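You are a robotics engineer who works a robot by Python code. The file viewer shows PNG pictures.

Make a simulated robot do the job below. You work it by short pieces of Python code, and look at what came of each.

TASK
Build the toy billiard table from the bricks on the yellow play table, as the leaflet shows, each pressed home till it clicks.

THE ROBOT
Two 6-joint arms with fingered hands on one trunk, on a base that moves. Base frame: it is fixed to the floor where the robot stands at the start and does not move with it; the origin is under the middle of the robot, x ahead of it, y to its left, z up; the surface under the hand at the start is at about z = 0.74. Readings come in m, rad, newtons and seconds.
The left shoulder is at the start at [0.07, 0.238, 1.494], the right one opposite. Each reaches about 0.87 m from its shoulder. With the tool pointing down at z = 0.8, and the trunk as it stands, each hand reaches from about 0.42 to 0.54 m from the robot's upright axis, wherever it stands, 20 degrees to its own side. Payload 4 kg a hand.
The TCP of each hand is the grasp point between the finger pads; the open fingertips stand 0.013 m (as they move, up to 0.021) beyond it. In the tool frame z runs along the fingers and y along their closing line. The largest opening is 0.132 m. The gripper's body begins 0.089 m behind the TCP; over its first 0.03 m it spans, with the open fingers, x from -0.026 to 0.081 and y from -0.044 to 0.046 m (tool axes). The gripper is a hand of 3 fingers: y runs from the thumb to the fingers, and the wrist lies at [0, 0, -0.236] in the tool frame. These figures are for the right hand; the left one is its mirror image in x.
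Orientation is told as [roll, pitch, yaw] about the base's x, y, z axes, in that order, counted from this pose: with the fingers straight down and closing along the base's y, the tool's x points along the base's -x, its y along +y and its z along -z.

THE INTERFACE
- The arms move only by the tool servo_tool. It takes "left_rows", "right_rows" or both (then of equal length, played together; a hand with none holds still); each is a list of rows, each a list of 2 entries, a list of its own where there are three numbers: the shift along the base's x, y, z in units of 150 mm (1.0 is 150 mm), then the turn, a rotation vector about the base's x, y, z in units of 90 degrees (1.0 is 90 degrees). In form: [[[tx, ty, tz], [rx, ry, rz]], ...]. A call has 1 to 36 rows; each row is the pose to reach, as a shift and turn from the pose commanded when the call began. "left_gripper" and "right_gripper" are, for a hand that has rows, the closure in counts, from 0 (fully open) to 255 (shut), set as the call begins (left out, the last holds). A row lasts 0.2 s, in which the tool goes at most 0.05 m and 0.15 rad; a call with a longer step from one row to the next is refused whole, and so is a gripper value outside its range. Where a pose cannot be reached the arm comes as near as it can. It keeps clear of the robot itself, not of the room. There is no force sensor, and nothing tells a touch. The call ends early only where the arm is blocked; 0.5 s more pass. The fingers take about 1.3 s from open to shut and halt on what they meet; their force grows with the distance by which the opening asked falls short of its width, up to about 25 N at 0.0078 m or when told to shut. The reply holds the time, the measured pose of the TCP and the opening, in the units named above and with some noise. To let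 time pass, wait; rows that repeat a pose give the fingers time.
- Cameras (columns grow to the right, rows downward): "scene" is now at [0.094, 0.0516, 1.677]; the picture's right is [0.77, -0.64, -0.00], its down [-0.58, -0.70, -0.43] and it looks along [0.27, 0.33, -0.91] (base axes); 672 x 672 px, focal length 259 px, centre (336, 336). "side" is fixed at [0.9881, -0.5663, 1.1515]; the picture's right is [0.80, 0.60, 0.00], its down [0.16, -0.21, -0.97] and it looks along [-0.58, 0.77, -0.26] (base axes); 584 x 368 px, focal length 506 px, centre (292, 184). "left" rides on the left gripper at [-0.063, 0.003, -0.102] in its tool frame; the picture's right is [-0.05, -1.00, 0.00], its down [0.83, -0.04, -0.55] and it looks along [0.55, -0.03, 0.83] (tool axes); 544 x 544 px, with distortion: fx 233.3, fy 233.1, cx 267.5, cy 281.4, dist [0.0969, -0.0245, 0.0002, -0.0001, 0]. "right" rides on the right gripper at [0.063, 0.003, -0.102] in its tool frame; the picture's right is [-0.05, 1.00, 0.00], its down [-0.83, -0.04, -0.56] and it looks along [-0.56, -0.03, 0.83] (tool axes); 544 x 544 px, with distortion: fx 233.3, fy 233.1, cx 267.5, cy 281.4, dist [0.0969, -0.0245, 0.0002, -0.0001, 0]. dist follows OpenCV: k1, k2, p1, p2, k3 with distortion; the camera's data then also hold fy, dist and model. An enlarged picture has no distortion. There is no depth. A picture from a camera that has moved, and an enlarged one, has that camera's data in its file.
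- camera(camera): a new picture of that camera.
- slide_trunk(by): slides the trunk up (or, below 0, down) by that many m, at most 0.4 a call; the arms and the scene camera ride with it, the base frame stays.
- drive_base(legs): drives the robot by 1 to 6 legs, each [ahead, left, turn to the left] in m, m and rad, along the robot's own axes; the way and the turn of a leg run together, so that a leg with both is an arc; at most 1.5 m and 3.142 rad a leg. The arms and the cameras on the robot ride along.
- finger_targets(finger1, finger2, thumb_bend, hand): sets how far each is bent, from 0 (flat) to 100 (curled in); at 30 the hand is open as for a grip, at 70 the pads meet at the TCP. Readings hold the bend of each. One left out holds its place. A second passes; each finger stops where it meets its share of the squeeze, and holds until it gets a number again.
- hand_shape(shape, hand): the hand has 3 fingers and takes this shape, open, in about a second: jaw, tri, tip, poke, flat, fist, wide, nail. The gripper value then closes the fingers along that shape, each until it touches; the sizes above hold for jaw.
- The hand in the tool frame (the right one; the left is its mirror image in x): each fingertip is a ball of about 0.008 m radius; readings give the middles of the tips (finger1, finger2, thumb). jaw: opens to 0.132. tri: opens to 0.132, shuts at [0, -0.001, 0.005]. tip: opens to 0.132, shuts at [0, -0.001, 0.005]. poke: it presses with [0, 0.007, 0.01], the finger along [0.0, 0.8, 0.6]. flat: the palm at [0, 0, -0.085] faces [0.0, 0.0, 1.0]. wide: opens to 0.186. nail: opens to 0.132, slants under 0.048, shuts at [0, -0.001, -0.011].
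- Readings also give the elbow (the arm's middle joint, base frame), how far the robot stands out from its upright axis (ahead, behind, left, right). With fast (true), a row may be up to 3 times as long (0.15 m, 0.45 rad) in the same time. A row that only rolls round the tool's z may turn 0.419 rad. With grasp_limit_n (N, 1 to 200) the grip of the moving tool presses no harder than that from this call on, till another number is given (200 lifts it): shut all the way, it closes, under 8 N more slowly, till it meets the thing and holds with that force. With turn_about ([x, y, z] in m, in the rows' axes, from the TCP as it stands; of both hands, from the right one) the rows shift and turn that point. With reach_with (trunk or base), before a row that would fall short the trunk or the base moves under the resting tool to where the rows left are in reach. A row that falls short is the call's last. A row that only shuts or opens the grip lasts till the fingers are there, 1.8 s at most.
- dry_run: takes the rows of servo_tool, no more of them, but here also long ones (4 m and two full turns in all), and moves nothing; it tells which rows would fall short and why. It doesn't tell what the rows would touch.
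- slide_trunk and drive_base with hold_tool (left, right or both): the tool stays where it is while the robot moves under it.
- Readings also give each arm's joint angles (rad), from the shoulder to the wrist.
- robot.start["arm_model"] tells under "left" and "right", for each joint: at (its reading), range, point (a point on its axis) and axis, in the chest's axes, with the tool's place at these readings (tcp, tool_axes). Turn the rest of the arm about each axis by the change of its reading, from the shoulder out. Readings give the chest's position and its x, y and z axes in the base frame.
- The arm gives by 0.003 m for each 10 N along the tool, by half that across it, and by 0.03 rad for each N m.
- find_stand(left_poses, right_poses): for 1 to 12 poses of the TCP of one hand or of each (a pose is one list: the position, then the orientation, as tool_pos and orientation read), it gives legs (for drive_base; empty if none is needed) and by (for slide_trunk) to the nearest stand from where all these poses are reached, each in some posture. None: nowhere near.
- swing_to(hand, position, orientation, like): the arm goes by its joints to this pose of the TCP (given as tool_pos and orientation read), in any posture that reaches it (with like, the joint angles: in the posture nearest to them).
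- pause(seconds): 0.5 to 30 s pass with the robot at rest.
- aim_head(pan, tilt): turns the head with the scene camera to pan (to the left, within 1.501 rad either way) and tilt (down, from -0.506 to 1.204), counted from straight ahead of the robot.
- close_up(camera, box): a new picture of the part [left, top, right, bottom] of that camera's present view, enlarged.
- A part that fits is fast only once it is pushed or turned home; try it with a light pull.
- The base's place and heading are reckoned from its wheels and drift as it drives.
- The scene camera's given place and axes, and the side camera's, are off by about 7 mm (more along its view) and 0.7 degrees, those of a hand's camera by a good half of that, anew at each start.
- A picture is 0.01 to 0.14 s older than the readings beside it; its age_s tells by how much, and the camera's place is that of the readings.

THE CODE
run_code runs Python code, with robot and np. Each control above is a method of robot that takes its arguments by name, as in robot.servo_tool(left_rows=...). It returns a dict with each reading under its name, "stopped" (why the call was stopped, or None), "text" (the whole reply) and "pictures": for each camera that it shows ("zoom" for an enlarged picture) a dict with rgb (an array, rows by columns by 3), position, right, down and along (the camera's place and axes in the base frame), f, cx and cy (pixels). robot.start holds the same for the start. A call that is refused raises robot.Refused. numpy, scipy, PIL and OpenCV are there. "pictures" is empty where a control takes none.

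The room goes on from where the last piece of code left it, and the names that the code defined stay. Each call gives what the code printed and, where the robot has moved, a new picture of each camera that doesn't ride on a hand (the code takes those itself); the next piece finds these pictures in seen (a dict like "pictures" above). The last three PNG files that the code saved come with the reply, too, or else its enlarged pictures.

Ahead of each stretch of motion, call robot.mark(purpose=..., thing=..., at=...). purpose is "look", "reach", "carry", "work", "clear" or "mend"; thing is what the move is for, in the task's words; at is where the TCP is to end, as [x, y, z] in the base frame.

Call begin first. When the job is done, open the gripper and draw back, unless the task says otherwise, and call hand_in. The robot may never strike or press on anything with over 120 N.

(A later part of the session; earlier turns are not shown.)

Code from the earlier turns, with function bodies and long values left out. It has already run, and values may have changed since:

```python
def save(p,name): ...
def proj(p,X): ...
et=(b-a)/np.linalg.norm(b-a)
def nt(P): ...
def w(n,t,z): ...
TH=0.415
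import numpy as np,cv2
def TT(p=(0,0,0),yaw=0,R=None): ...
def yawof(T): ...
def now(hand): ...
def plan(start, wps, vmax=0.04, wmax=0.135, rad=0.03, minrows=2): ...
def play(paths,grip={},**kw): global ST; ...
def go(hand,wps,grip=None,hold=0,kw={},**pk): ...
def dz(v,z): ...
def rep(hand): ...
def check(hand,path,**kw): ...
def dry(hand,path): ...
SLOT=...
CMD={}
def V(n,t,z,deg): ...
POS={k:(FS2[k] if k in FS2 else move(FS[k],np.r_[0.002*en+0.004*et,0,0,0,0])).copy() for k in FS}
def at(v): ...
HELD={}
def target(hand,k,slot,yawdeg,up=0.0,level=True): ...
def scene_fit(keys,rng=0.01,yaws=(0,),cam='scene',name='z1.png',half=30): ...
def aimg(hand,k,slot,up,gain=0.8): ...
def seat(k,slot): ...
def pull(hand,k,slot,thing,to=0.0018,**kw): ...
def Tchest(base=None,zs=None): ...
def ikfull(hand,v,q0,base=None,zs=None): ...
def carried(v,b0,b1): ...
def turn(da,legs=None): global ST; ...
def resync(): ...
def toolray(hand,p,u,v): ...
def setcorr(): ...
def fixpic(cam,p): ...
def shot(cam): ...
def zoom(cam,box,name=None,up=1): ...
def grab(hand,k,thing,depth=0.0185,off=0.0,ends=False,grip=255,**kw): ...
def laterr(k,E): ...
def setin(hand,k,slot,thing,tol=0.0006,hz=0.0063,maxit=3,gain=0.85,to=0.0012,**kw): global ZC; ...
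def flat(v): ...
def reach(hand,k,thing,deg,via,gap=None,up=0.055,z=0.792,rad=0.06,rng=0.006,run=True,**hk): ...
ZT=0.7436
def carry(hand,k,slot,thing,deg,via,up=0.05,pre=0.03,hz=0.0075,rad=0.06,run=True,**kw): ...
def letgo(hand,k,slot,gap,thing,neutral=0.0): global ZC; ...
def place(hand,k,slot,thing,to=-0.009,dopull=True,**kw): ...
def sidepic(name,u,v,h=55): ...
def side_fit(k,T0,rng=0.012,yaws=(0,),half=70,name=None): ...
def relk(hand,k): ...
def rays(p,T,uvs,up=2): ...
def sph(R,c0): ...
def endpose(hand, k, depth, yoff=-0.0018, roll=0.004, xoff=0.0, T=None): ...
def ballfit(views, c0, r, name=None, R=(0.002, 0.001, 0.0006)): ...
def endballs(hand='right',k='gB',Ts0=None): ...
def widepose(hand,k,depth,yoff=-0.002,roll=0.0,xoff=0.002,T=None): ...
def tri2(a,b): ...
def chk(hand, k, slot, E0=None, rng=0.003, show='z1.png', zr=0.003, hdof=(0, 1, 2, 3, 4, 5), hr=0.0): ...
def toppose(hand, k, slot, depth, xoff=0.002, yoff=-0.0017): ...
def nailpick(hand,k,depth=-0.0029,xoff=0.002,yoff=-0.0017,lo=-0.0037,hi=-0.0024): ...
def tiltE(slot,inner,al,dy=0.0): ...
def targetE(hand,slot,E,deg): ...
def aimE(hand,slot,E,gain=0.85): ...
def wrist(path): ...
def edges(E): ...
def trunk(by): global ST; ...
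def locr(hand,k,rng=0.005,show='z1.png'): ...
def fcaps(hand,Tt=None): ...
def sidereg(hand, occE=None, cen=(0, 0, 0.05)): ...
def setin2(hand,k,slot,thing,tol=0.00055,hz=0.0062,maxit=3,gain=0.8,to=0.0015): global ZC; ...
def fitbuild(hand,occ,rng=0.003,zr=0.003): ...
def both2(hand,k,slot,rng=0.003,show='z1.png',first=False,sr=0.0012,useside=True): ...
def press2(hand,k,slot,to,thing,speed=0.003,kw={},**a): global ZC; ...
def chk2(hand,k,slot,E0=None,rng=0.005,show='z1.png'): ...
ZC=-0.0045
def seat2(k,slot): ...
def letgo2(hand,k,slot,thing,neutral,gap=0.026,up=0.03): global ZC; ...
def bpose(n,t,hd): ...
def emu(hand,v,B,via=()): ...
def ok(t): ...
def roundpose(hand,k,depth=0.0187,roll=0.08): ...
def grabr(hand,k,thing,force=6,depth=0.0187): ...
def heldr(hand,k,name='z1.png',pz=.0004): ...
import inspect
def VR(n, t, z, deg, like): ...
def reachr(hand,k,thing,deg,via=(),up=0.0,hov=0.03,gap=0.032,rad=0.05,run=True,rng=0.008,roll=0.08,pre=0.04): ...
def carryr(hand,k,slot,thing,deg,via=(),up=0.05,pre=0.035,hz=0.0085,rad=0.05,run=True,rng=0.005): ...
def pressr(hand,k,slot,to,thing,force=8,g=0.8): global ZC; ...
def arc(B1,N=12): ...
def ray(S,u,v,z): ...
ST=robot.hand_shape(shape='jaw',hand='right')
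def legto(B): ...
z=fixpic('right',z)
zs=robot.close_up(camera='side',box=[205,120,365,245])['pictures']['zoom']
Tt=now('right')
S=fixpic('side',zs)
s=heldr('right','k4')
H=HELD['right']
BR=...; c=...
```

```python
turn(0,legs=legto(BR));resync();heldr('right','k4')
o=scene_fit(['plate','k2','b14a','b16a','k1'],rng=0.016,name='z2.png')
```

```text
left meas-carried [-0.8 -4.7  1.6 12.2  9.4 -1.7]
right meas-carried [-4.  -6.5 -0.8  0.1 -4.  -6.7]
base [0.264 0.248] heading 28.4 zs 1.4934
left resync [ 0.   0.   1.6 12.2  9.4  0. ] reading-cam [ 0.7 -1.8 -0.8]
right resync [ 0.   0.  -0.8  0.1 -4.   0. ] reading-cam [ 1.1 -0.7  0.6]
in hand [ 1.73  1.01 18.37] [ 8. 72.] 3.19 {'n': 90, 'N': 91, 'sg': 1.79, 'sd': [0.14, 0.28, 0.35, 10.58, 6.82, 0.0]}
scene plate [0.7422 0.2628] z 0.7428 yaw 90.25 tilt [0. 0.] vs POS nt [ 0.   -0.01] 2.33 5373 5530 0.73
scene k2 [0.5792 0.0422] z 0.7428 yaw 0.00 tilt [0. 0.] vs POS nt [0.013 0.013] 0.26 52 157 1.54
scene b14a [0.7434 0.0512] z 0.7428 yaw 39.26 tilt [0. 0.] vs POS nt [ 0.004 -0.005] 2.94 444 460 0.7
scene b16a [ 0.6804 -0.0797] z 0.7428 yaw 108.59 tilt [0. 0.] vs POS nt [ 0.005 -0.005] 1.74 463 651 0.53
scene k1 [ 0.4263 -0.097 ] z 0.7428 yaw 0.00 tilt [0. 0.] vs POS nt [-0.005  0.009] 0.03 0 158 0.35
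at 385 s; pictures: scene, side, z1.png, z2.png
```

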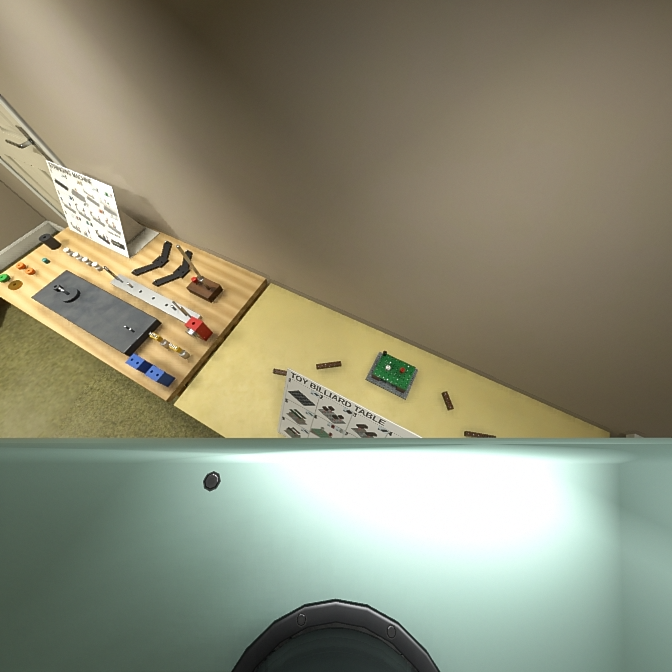

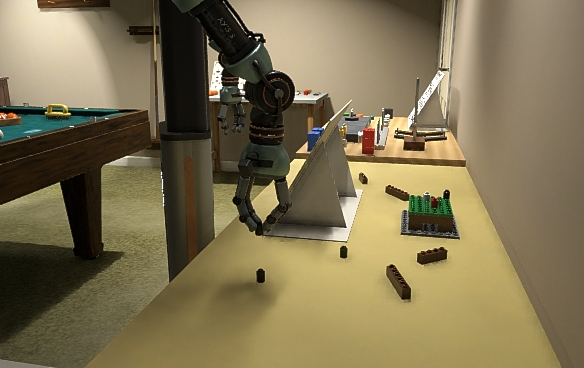

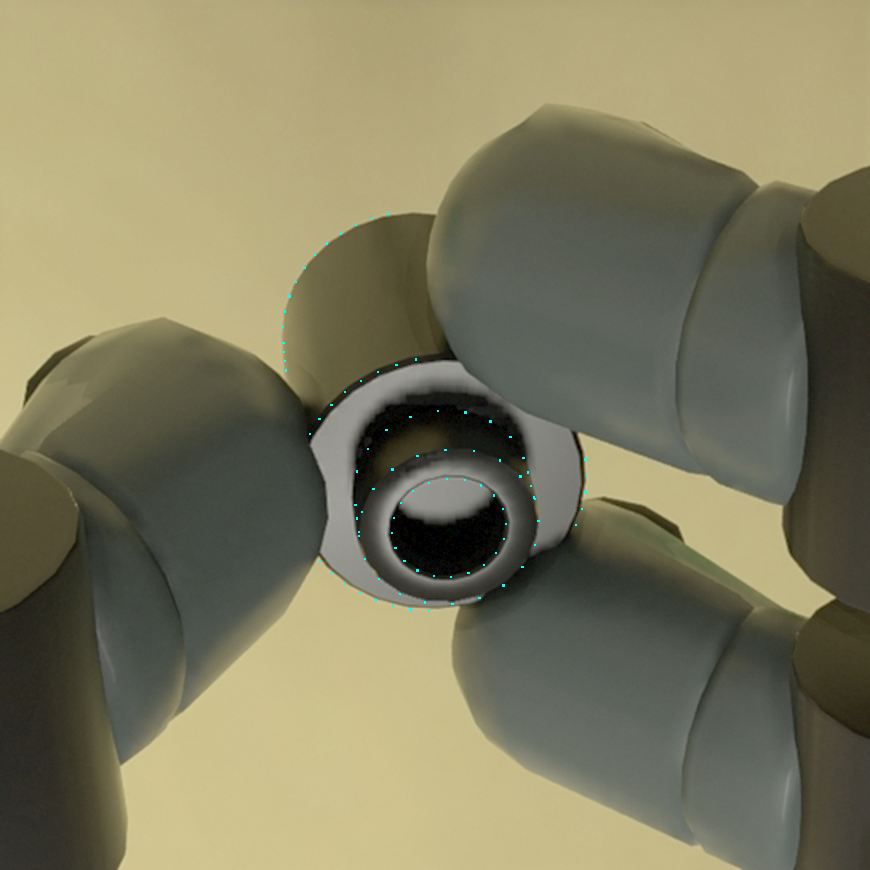

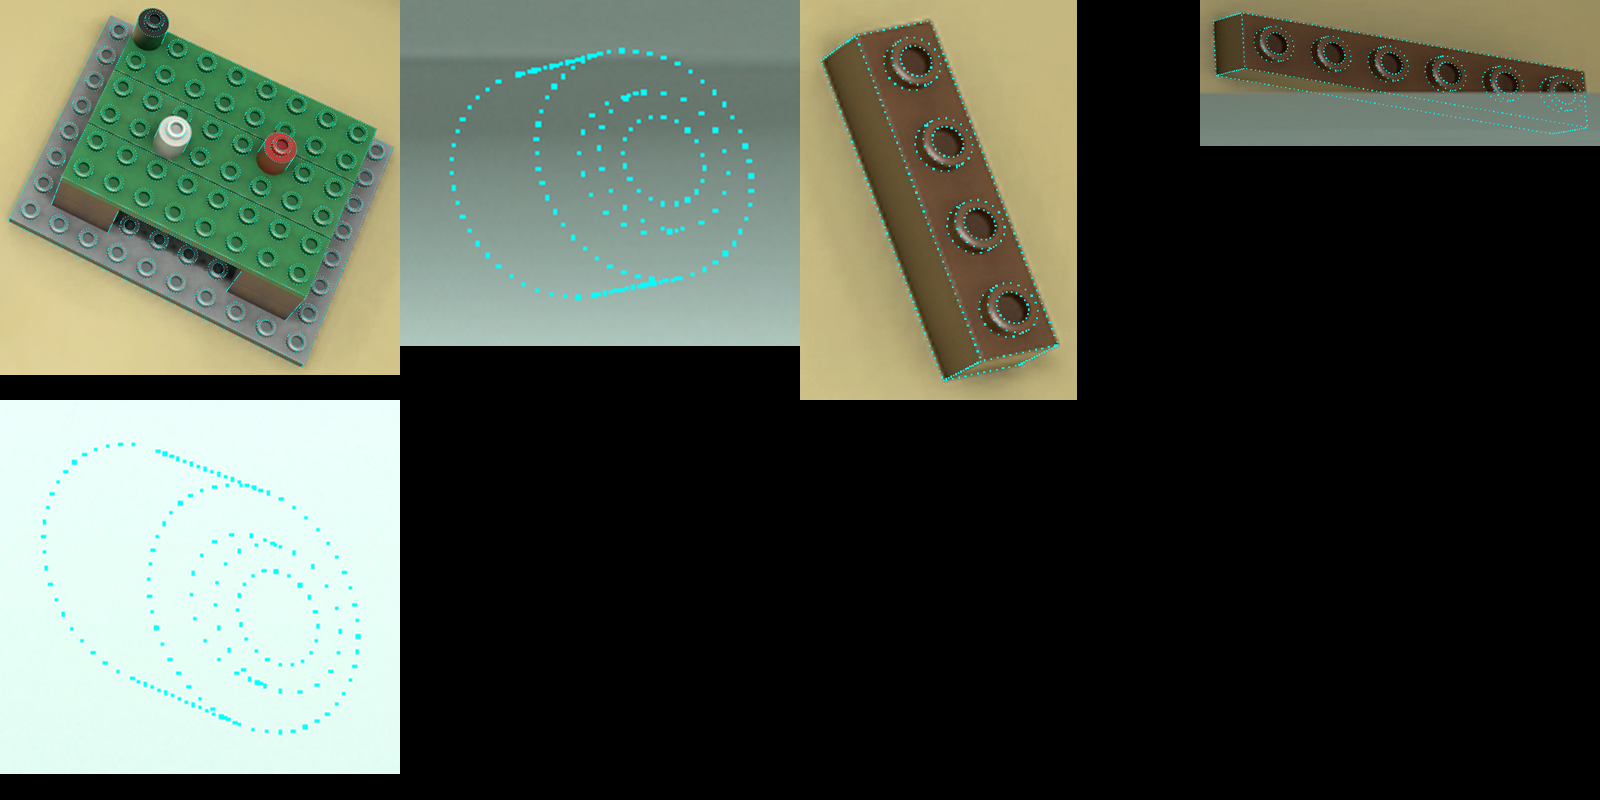

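```python
POS['plate']=TT(w(0.7422-0.003,0.2628+0.009,ZT),yawof(o['plate']))
for k in('b14a','b16a'):POS[k]=TT(o[k][:3,3]+w(-0.003,0.009,0.0008),yawof(o[k]))
rep('right');locr('right','k1',0.014,show='z1.png')
p=carryr('right','k4','kNL','black round brick',88,via=[(0.56,-0.035,0.855,84),(0.69,0.06,0.865,86)],up=0,pre=0.04,run=False,rad=0.07)
```

```text
right nt [ 0.432 -0.084] z 0.8442 yaw 82.8 meas-cmd mm [ 0.    0.   -0.78] mrad [ 0.1 -4.   0. ] gap 0.0062 tips [[0.0121, 0.0106, 0.0055], [-0.0121, 0.0113, 0.0057], [-0.0001, -0.0119, 0.0036]] q [-1.115, 0.541, 0.0, 1.803, 0.463, -0.723, -2.395] zs 1.4934
k1 [ 0.4369 -0.1059] z 0.7436 yaw -23.78 tilt [0. 0.] moved [5.2 3.  0. ] 2.54 {'n': 151, 'N': 154, 'sg': 0.69, 'sd': [0.02, 0.03, 0.0, 0.0, 0.0, 0.0]}
check right rows 20 ik err 0.000 arm clr 0.073 hand clr 0.067 qmin [-1.09 -0.21  1.05] qmax [0.18 0.61 1.83]
right hand would fall short: row 15, 16, 17, 18, 19, 20 (row 15: the arm would meet the robot's body; short by 0.017 m and 0.0 rad; no clear posture reaches the last pose from here; it does with the base 0.071 m ahead and 0.071 to the left; it does with the tool turned by [0.105, 0.244, -0.017] rad about the base axes; with reach_with the robot looks for a place from which the rows are in reach)
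right fingertips at the last pose, as now bent (base frame): [[0.503, 0.569, 0.817], [0.494, 0.591, 0.817], [0.52, 0.588, 0.817]]
[[ 0.447 -0.079  0.846  0.081  0.004 82.95 ]
 [ 0.475 -0.068  0.848  0.079  0.005 83.216]
 [ 0.511 -0.054  0.851  0.076  0.006 83.55 ]
 [ 0.546 -0.038  0.854  0.074  0.007 83.918]
 [ 0.58  -0.019  0.857  0.072  0.008 84.333]
 [ 0.611  0.003  0.859  0.072  0.008 84.792]
 [ 0.642  0.026  0.861  0.072  0.008 85.269]
 [ 0.668  0.054  0.863  0.072  0.008 85.734]
 [ 0.686  0.088  0.864  0.072  0.008 86.15 ]
 [ 0.693  0.126  0.864  0.072  0.008 86.488]
 [ 0.694  0.164  0.864  0.072  0.008 86.774]
 [ 0.696  0.203  0.863  0.072  0.008 87.06 ]
 [ 0.698  0.241  0.863  0.072  0.008 87.346]
 [ 0.699  0.28   0.862  0.072  0.008 87.631]
 [ 0.701  0.317  0.861  0.072  0.008 87.909]
 [ 0.701  0.329  0.85   0.072  0.008 87.995]
 [ 0.701  0.329  0.841  0.072  0.008 88.   ]
 [ 0.701  0.329  0.832  0.072  0.008 88.   ]
 [ 0.701  0.329  0.825  0.072  0.008 88.   ]
 [ 0.701  0.329  0.822  0.072  0.008 88.   ]]
at 385 s; pictures: scene, side, z1.png
```

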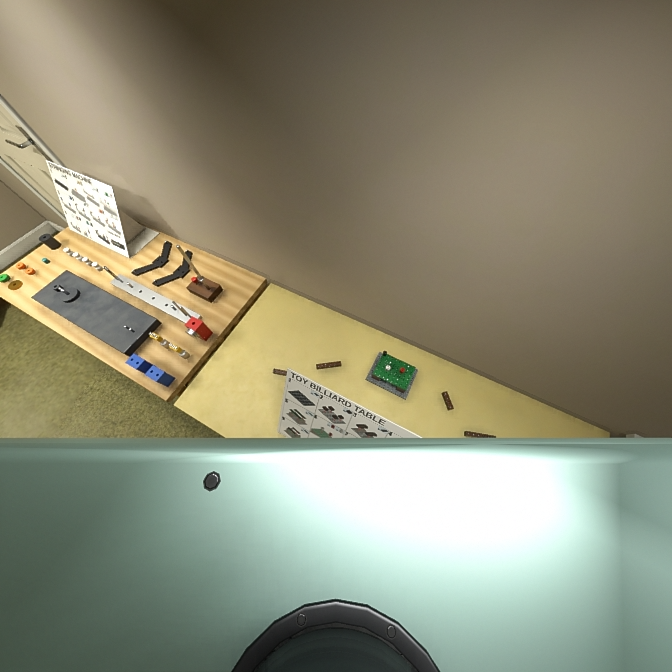

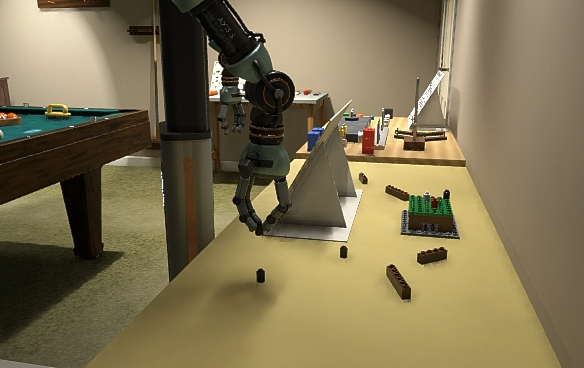

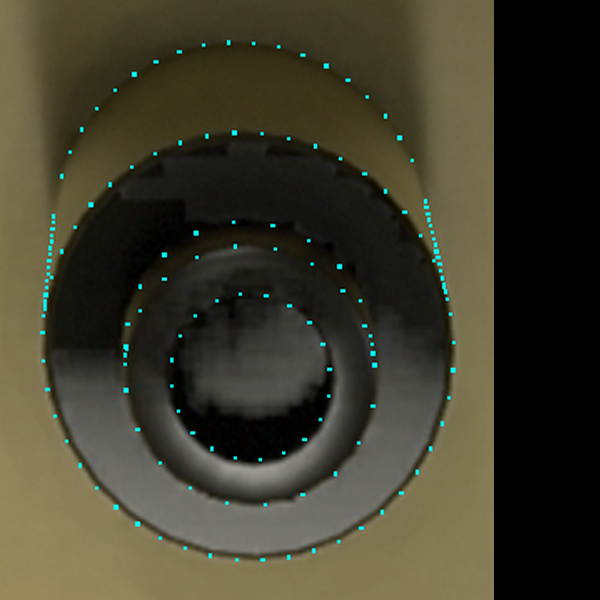

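```python
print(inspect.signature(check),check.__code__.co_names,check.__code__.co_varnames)
vN=target('right','k4','kNL',88,0)
def sp(slot,deg,z=0.812,roll=0.0):
    P=(POS['plate']@SLOT[slot])[:3,3];return np.r_[P[:2],z,roll,0,TH+np.radians(deg)]
tests={'kNL':vN,'kNL+':dz(vN,0.05),'kNLpress':dz(vN,-0.008),'k1':V(0.437,-0.106,0.762,0),'k1+':V(0.437,-0.106,0.83,0),'k2':V(0.568,0.035,0.762,0),'kFR':sp('kFR',-89,0.804,0.08),'b14a':V(0.74,0.06,0.762,-60),'b16a':V(0.677,-0.07,0.762,-60),'railN':sp('railN',88,0.86)}
for B in[(0.257,0.248,33),(0.257,0.248,37),(0.257,0.275,30),(0.257,0.29,28)]:
    print(B,{k:ok(emu('right',v,bpose(*B)))[:40] for k,v in tests.items()})
save(shot('right'),'z1.png')
```

```text
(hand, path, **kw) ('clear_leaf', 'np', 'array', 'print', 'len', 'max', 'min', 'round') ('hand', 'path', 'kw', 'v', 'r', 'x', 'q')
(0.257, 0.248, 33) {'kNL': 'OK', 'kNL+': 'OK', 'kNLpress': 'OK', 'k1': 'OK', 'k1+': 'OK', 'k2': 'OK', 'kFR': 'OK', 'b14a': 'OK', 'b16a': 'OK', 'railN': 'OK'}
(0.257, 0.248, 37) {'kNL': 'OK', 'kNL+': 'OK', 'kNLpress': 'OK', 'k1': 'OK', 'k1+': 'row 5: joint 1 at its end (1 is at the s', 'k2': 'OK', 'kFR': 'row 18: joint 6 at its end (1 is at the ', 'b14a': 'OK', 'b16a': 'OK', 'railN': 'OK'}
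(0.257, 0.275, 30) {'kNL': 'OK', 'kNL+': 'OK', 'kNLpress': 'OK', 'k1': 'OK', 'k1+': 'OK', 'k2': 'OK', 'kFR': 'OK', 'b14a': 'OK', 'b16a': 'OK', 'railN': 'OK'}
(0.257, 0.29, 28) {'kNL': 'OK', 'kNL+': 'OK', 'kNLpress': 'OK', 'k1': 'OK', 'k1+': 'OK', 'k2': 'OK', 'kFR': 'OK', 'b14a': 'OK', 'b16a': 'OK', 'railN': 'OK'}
at 385 s; pictures: scene, side, z1.png
```

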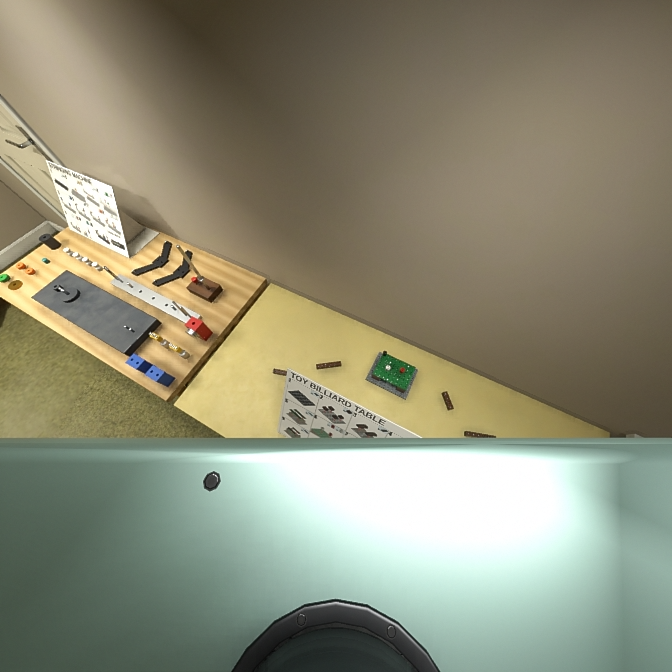

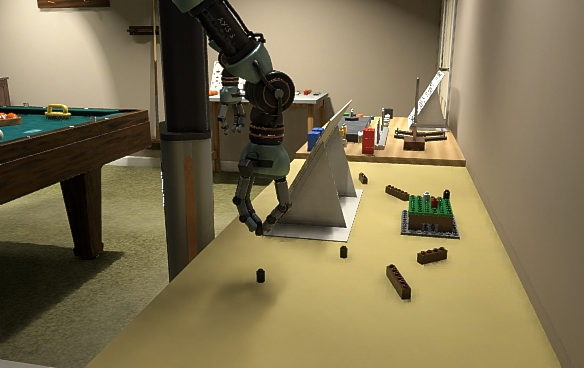

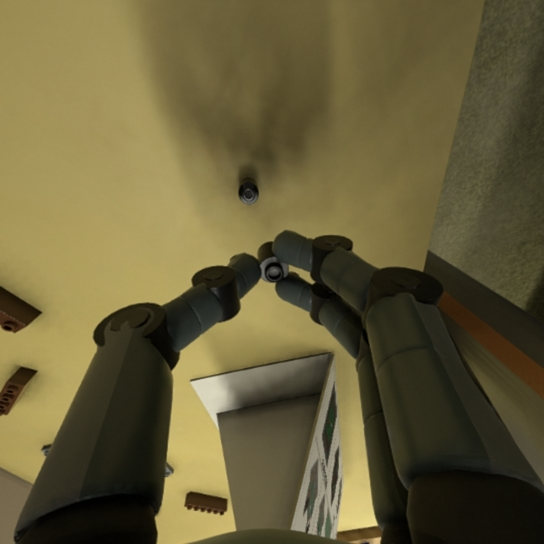

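```python
S=shot('side');print([np.round(proj(S,w(0.272,t,0.7436))[0]) for t in(0.1,0.15,0.2,0.25)])
d=np.array(S['along'])+(214-S['cx'])/S['f']*np.array(S['right'])+(225-S['cy'])/S['f']*np.array(S['down']);p0=np.array(S['position'])
for t in(0.12,0.16,0.2):P=p0+d*(t-p0[:2]@et)/(d[:2]@et);print(nt(P),P[2])
B=(0.257,0.262,32);print({k:ok(emu('right',v,bpose(*B)))[:40] for k,v in tests.items()})
```

```text
[array([220., 233.]), array([228., 226.]), array([235., 219.]), array([241., 213.])]
[0.25 0.12] 0.754482107542779
[0.234 0.16 ] 0.7391590011860651
[0.217 0.2  ] 0.7238358948293511
{'kNL': 'OK', 'kNL+': 'OK', 'kNLpress': 'OK', 'k1': 'OK', 'k1+': 'OK', 'k2': 'OK', 'kFR': 'OK', 'b14a': 'OK', 'b16a': 'OK', 'railN': 'OK'}
at 385 s; pictures: scene, side
```

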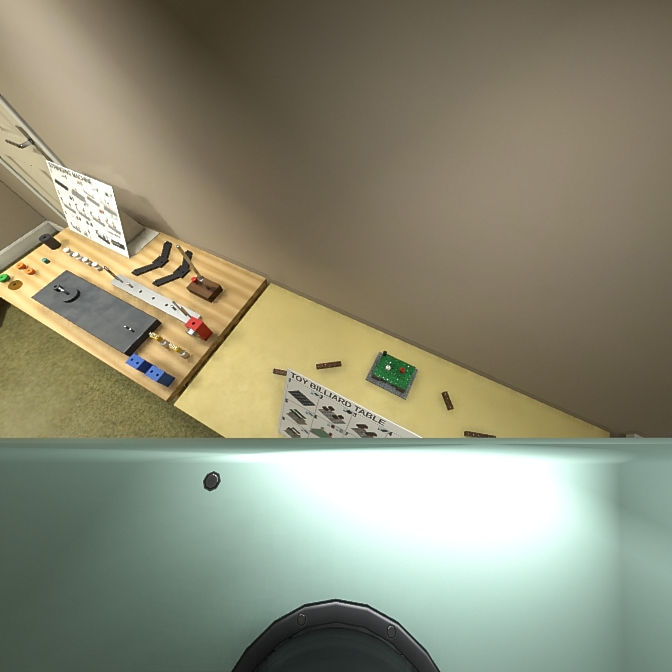

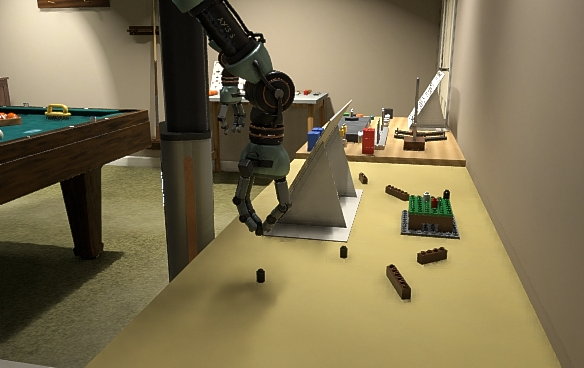

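```python
turn(0,legs=legto(bpose(*B)));resync()
o=scene_fit(['plate'],rng=0.012,name=None)
POS['plate']=TT(o['plate'][:3,3]+w(-0.003,0.009,0.0008),yawof(o['plate']))
locr('right','k1',0.006,show=None)
p=carryr('right','k4','kNL','black round brick',88,via=[(0.56,-0.03,0.855,87),(0.69,0.06,0.865,88)],up=0,pre=0.04,run=False,rad=0.07)
```

```text
left meas-carried [-1.3  0.   1.9 11.1  7.7  0.7]
right meas-carried [ 0.6  3.1 -1.1 -0.9 -8.   1.8]
base [0.257 0.26 ] heading 31.9 zs 1.4929
left resync [ 0.   0.   1.9 11.1  7.7  0. ] reading-cam [ 0.7 -1.  -1.5]
right resync [ 0.   0.  -1.1 -0.9 -8.   0. ] reading-cam [-0.2 -2.  -0.4]
scene plate [0.7427 0.2626] z 0.7428 yaw 90.21 tilt [0. 0.] vs POS nt [ 0.003 -0.009] 2.54 5300 5488 0.75
k1 [ 0.4379 -0.1047] z 0.7436 yaw -23.78 tilt [0. 0.] moved [0.4 1.5 0. ] 2.34 {'n': 115, 'N': 118, 'sg': 0.91, 'sd': [0.03, 0.03, 0.0, 0.0, 0.0, 0.0]}
check right rows 19 ik err 0.000 arm clr 0.071 hand clr 0.062 qmin [-1.09 -0.12  1.13] qmax [0.13 0.67 1.82]
every row is in reach
right fingertips at the last pose, as now bent (base frame): [[0.503, 0.568, 0.817], [0.494, 0.59, 0.817], [0.52, 0.588, 0.817]]
[[ 0.462 -0.054  0.846  0.081  0.004 86.545]
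 [ 0.493 -0.047  0.849  0.078  0.006 86.686]
 [ 0.531 -0.036  0.852  0.075  0.007 86.869]
 [ 0.567 -0.022  0.855  0.073  0.008 87.078]
 [ 0.601 -0.002  0.858  0.072  0.008 87.313]
 [ 0.633  0.021  0.861  0.072  0.008 87.561]
 [ 0.662  0.047  0.863  0.072  0.008 87.783]
 [ 0.682  0.08   0.864  0.072  0.008 87.933]
 [ 0.692  0.118  0.864  0.072  0.008 87.997]
 [ 0.694  0.157  0.864  0.072  0.008 88.   ]
 [ 0.696  0.197  0.863  0.072  0.008 88.   ]
 [ 0.698  0.236  0.863  0.072  0.008 88.   ]
 [ 0.699  0.275  0.862  0.072  0.008 88.   ]
 [ 0.701  0.314  0.862  0.072  0.008 88.   ]
 [ 0.702  0.328  0.851  0.072  0.008 88.   ]
 [ 0.702  0.329  0.841  0.072  0.008 88.   ]
 [ 0.702  0.329  0.832  0.072  0.008 88.   ]
 [ 0.702  0.329  0.825  0.072  0.008 88.   ]
 [ 0.702  0.329  0.822  0.072  0.008 88.   ]]
at 386 s; pictures: scene, side, 2243_zoom.png, 2245_zoom.png
```

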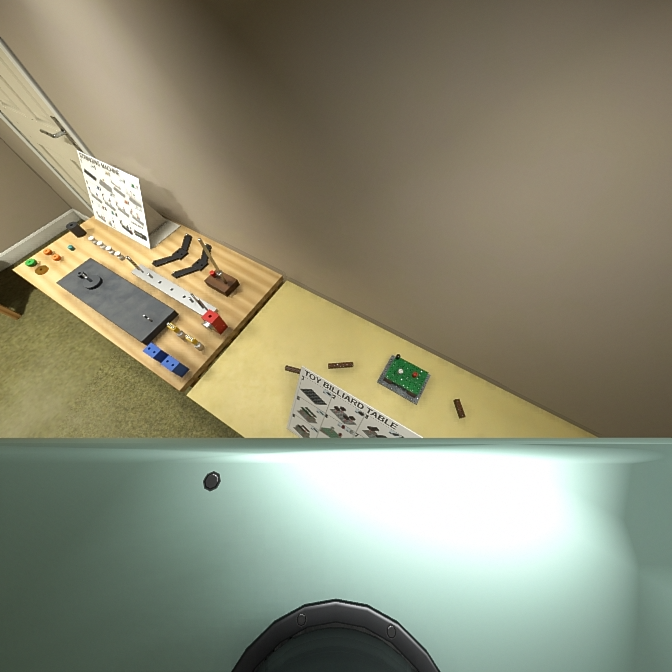

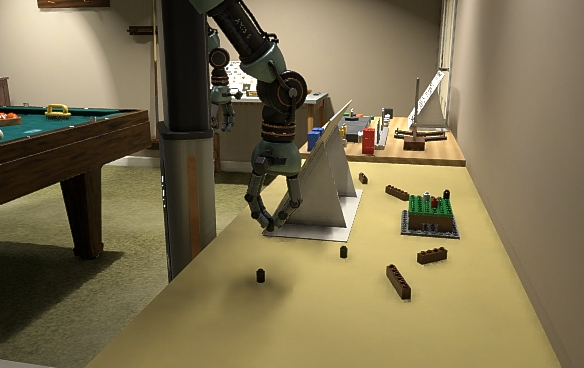

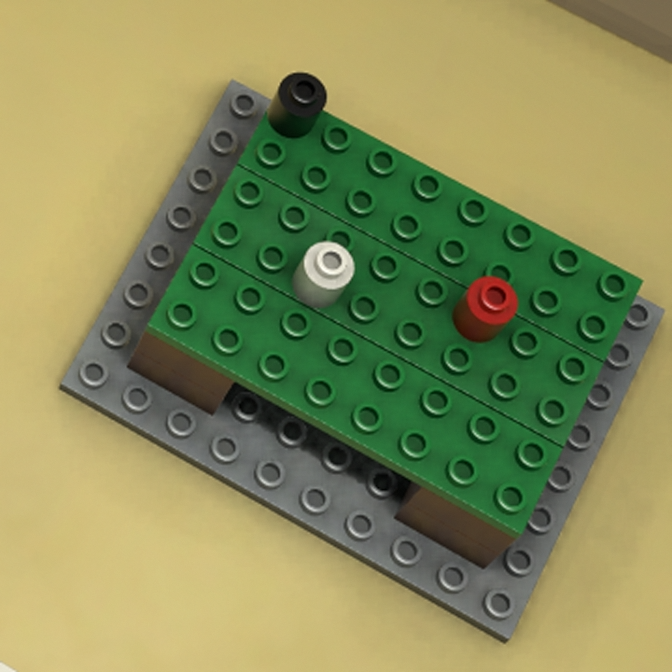

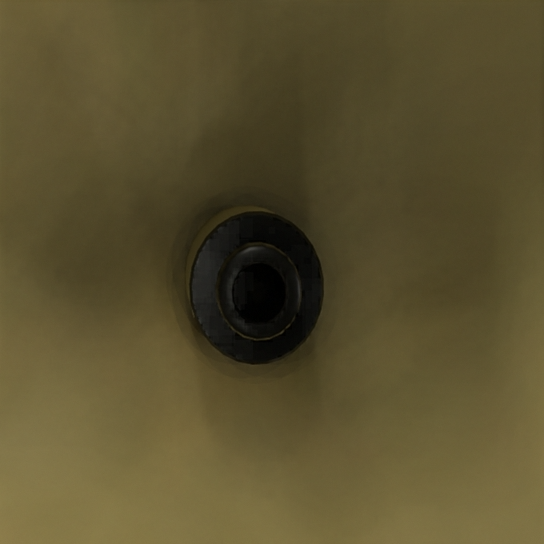

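```python
E=carryr('right','k4','kNL','black round brick',88,via=[(0.56,-0.03,0.855,87),(0.69,0.06,0.865,88)],up=0,pre=0.04,rad=0.07,rng=0.007)
```

```text
check right rows 19 ik err 0.000 arm clr 0.071 hand clr 0.062 qmin [-1.09 -0.12  1.13] qmax [0.13 0.67 1.82]
None
right nt [0.701 0.333] z 0.8208 yaw 87.9 meas-cmd mm [-1.87  2.71 -0.76] mrad [-5.6  0.6 -2.5] gap 0.0061 tips [[0.0121, 0.0106, 0.0055], [-0.0121, 0.0113, 0.0057], [-0.0001, -0.0119, 0.0036]] q [0.119, -0.117, 0.0, 1.14, -0.087, -1.319, -2.505] zs 1.4937
plate [0.7421 0.2693] z 0.7441 yaw 90.30 tilt [-0.9  2.2] moved [ 3.2  -1.16  0.5 ] 2917 3004 0.74
  side reg [0.7357 0.2626] z 0.7432 yaw 90.25 tilt [ 1.  -2.6] 4413 4959 0.65
  ==> two views: xyz mm [5.68 3.1  6.91] tilt [-8.2 -2.2] held [ 1.59  1.27 18.89] [15. 65.] score 3.19 307 343 0.6 meas-cmd [-1.9  2.7 -0.8]
at 390 s; pictures: scene, side, z1.png
```

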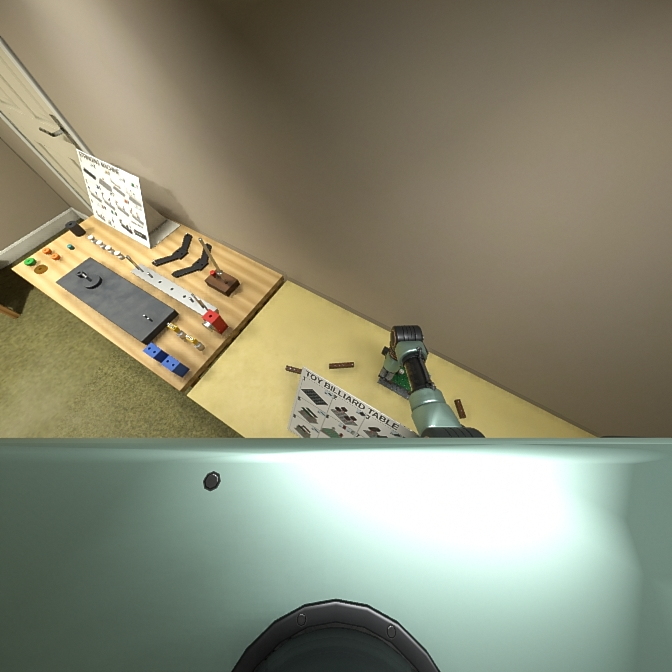

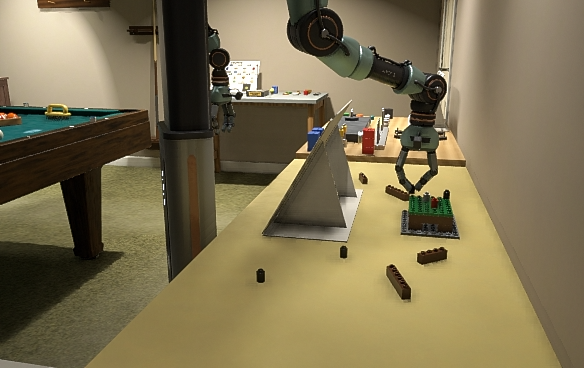

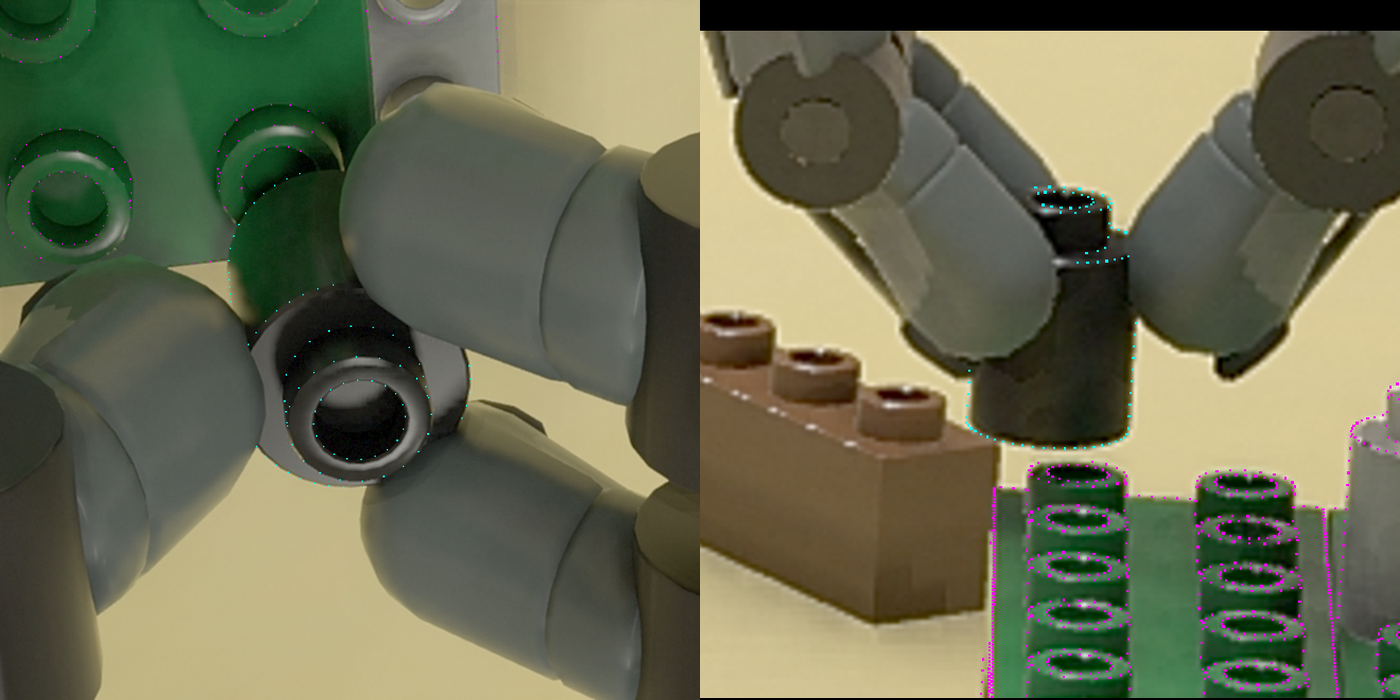

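```python
r=setin2('right','k4','kNL','black round brick',gain=0.9);print(r,ZC)
```

```text
plate [0.7418 0.268 ] z 0.7431 yaw 90.36 tilt [1.  1.9] moved [ 0.25 -1.36 -0.95] 3091 3180 0.7
  side reg [0.7358 0.2629] z 0.7432 yaw 90.25 tilt [ 1.2 -2.8] 4420 4945 0.65
  ==> two views: xyz mm [-1.61  1.25  7.51] tilt [-11.9   3.1] held [ 1.53  1.17 18.84] [19. 70.] score 2.95 303 347 0.84 meas-cmd [-1.5 -1.2 -0.3]
plate [0.7417 0.2688] z 0.7435 yaw 90.37 tilt [0.8 1.7] moved [-0.44  0.75  0.37] 2960 3046 0.73
  side reg [0.7358 0.2629] z 0.7432 yaw 90.25 tilt [ 1.1 -2.9] 4407 4930 0.64
  ==> two views: xyz mm [-0.35 -0.1   5.76] tilt [ 7.4 -2.5] held [ 1.72  1.22 18.71] [13. 68.] score 2.90 312 344 0.77 meas-cmd [-1.7 -0.4 -0.5]
plate [0.7424 0.2696] z 0.7444 yaw 90.41 tilt [-0.9  1.8] moved [0.33 1.05 0.84] 2905 2996 0.77
  side reg [0.736  0.2624] z 0.7432 yaw 90.27 tilt [ 1.1 -2.6] 4415 4912 0.65
  ==> two views: xyz mm [0.07 0.12 2.81] tilt [21.2 14.5] held [ 1.77  0.88 18.71] [-1. 85.] score 2.42 289 328 0.84 meas-cmd [-2.   0.7  1.5]
True 0.0015
at 395 s; pictures: scene, side, z1.png
```

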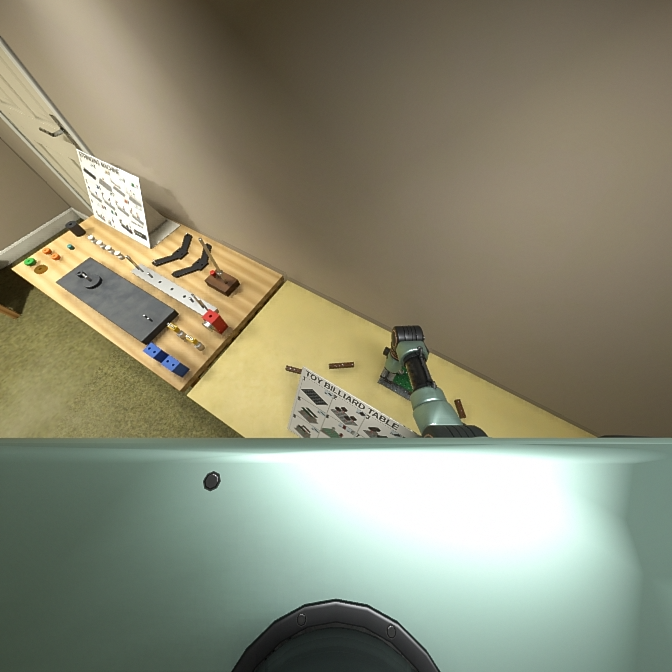

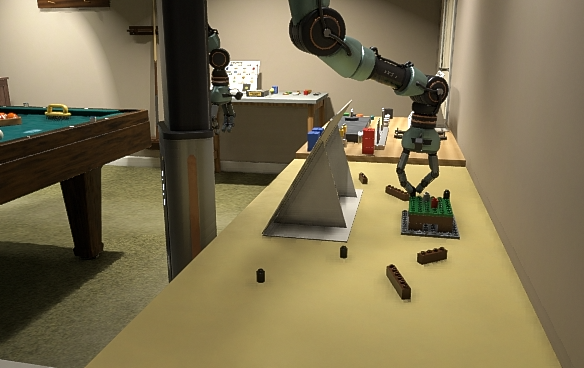

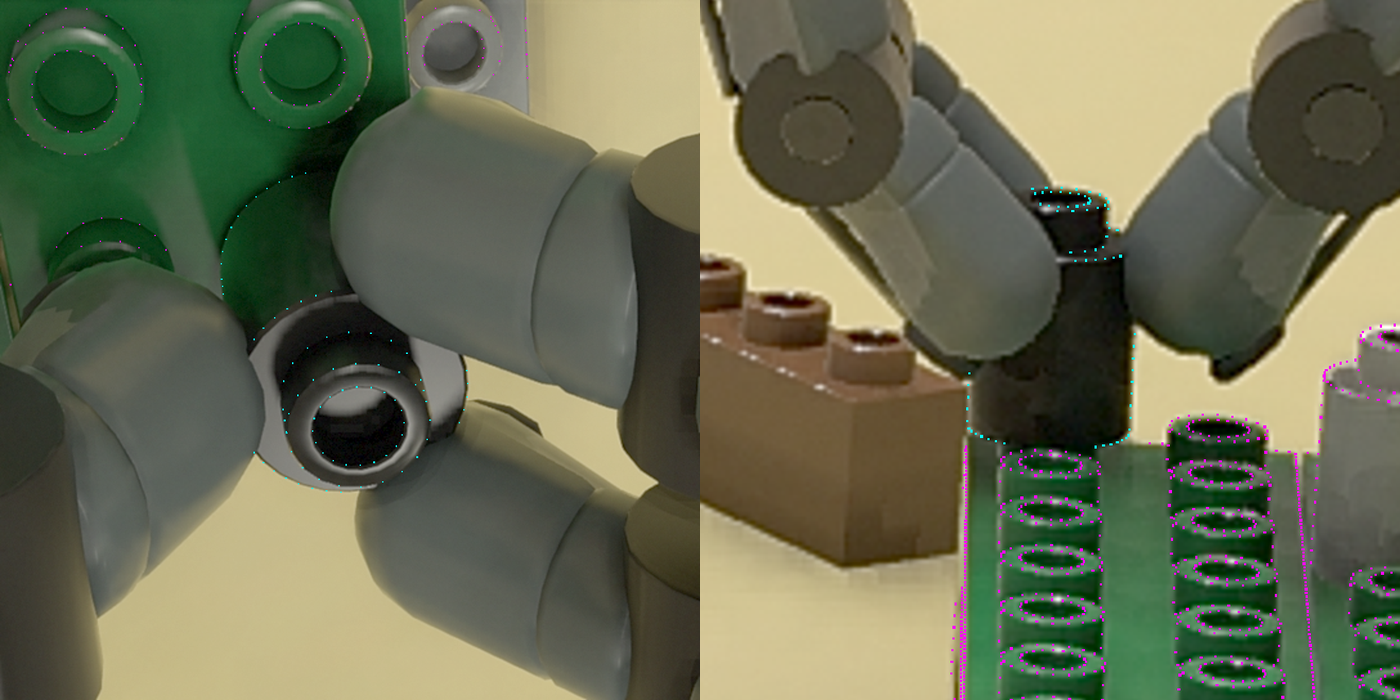

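```python
E=pressr('right','k4','kNL',-0.006,'black round brick')
```

```text
plate [0.7433 0.2702] z 0.7434 yaw 90.40 tilt [0.9 2.1] moved [ 0.53  0.85 -0.93] 2843 2916 0.75
  side reg [0.7359 0.2625] z 0.7432 yaw 90.28 tilt [ 0.8 -2.7] 4357 4873 0.65
  ==> two views: xyz mm [ 0.12  0.1  -0.19] tilt [ 5.3 -3. ] held [ 1.54  1.42 17.35] [14. 66.] score 1.99 276 314 0.94 meas-cmd [-1.3  1.8  3.8]
  seat z 0.17 mm 68 1.22 |  seat z -0.13 mm 41 0.92 |
right nt [0.705 0.328] z 0.8115 yaw 87.9 meas-cmd mm [-1.28  1.76  3.77] mrad [-0.   1.7 -1.3] gap 0.0054 tips [[0.0123, 0.0109, 0.0047], [-0.0115, 0.0094, 0.0058], [0.0001, -0.0116, 0.004]] q [0.141, -0.103, 0.0, 1.08, -0.084, -1.292, -2.501] zs 1.4937
at 397 s; pictures: scene, side, z1.png
```

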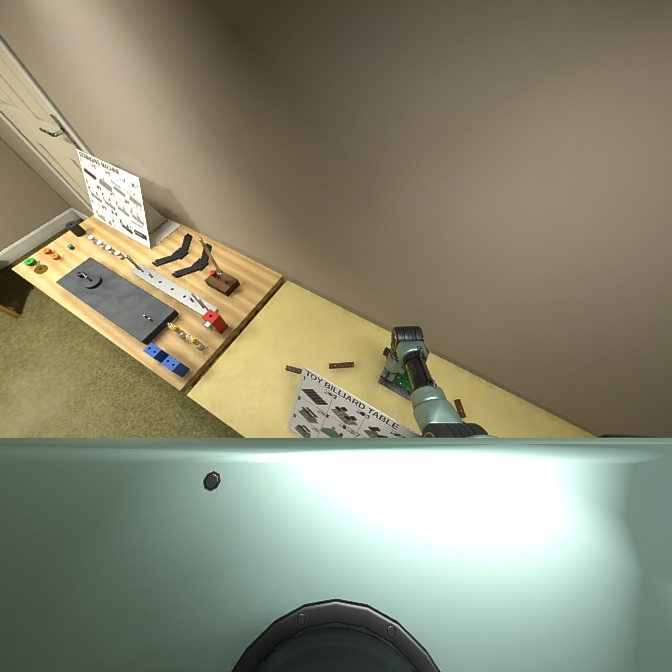

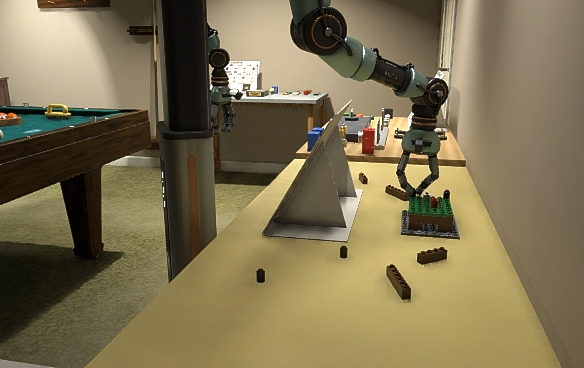

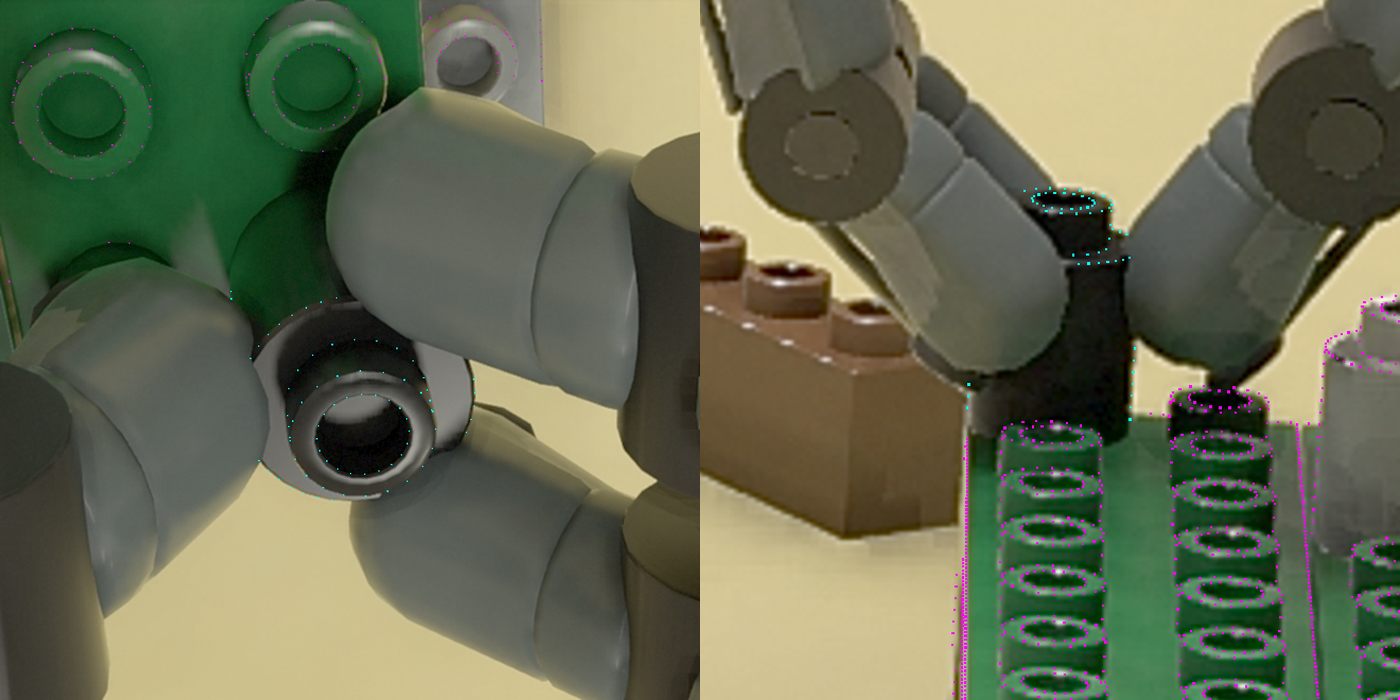

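```python
E=press2('right','k4','kNL',0.0018,'black round brick',speed=0.004);seat2('k4','kNL');rep('right')
```

```text
plate [0.7426 0.2695] z 0.7448 yaw 90.51 tilt [12.4 -1.6] moved [-0.28 -0.87  1.4 ] 2891 2980 0.72
  side reg [0.7357 0.2628] z 0.7442 yaw 90.33 tilt [11.8 -7.5] 4384 4892 0.65
  ==> two views: xyz mm [ 0.04  0.1  -0.07] tilt [ 5.3 -2.9] held [ 1.44  1.55 18.69] [18. 55.] score 2.23 278 316 0.84 meas-cmd [-0.7  0.8 -0.5]
  seat z 0.20 mm 65 1.27 |  seat z -0.06 mm 42 0.86 |
right nt [0.706 0.327] z 0.8150 yaw 87.9 meas-cmd mm [-0.73  0.81 -0.52] mrad [ 0.4  3.2 -1.7] gap 0.0048 tips [[0.0122, 0.0104, 0.0066], [-0.0121, 0.011, 0.0053], [0.0001, -0.0116, 0.004]] q [0.133, -0.105, 0.0, 1.105, -0.086, -1.309, -2.503] zs 1.4935
at 398 s; pictures: scene, side, z1.png
```

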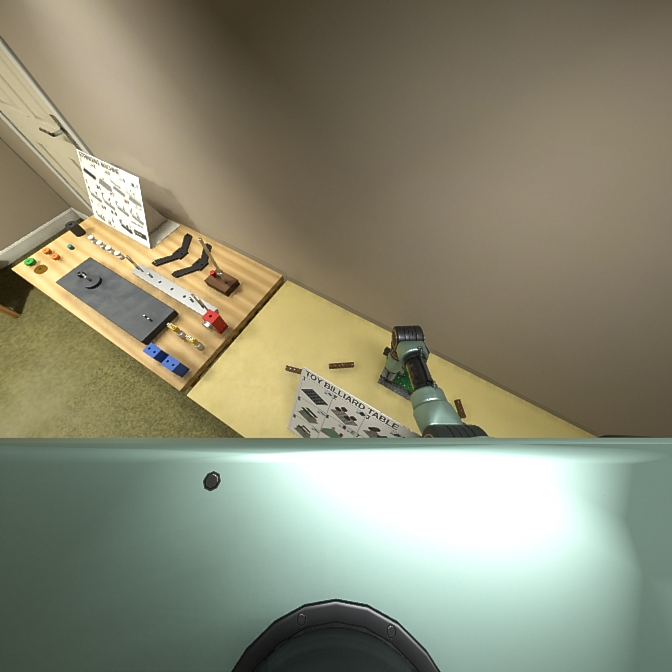

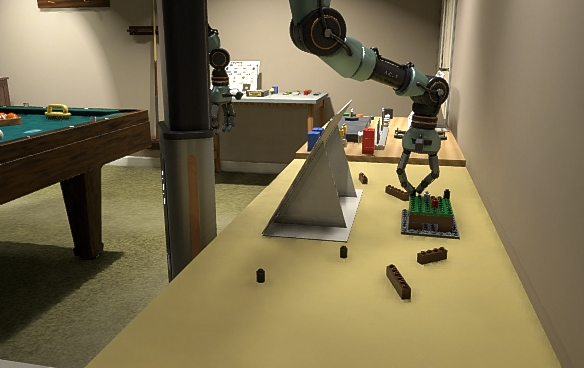

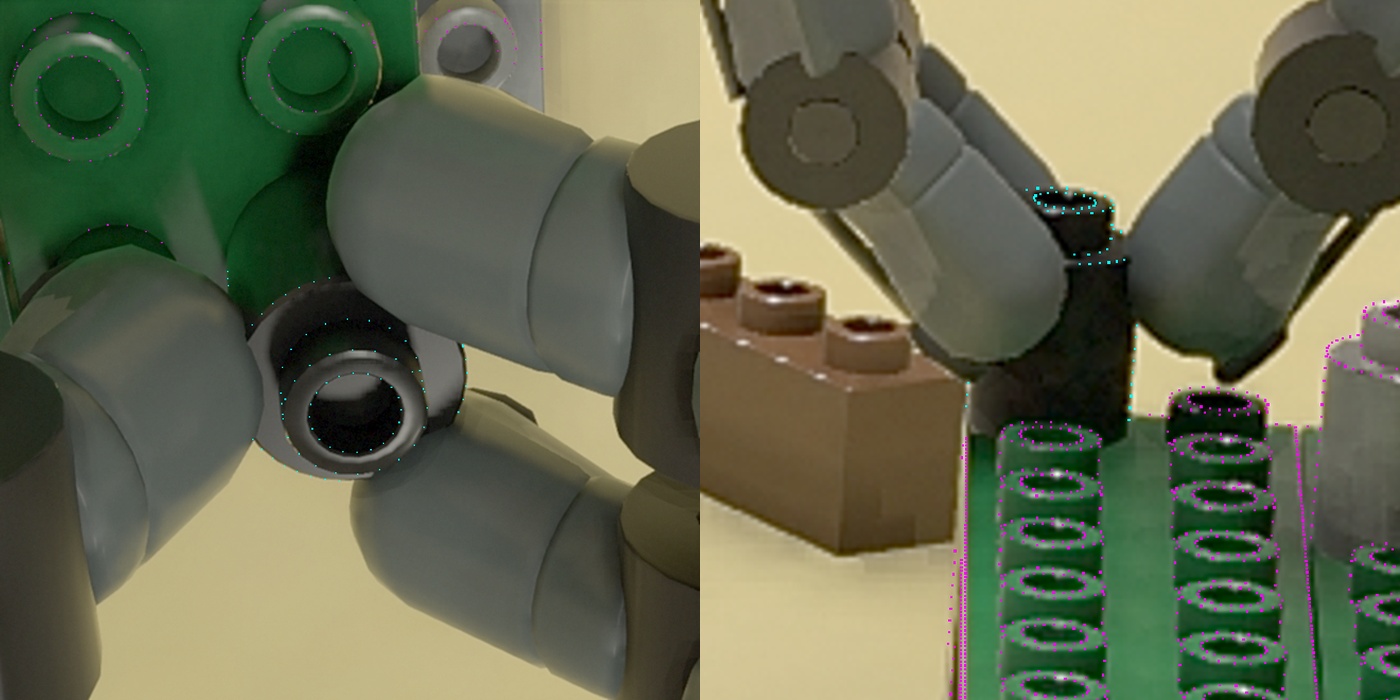

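```python
letgo2('right','k4','kNL','black round brick',neutral=-0.0008,gap=0.03,up=0.035);rep('right')
POS['k2']=TT(w(0.566,0.033,ZT))
o=scene_fit(['k1','k2','b14a','b16a'],rng=0.016,cam='side',name='z2.png',half=25)
```

```text
right nt [0.704 0.327] z 0.8467 yaw 87.9 meas-cmd mm [-2.21 -0.16 -1.21] mrad [-0.2  1.3 -2.6] gap 0.031 tips [[0.0117, 0.0244, 0.0051], [-0.0125, 0.0238, 0.0049], [0.0005, -0.0257, 0.0041]] q [0.089, -0.117, 0.0, 1.264, -0.096, -1.424, -2.515] zs 1.4936
side k1 [ 0.4318 -0.1131] z 0.7428 yaw -23.78 tilt [0. 0.] vs POS nt [-0.006 -0.008] 3.71 143 147 1.12
side k2 [0.5634 0.0296] z 0.7428 yaw -23.78 tilt [0. 0.] vs POS nt [-0.003 -0.003] 3.79 143 149 1.01
side b14a [0.7368 0.0518] z 0.7428 yaw 39.52 tilt [0. 0.] vs POS nt [-0.004 -0.008] 3.77 418 429 0.42
side b16a [ 0.6739 -0.079 ] z 0.7428 yaw 108.53 tilt [0. 0.] vs POS nt [-0.003 -0.008] 3.47 562 587 0.71
at 401 s; pictures: scene, side, z2.png
```

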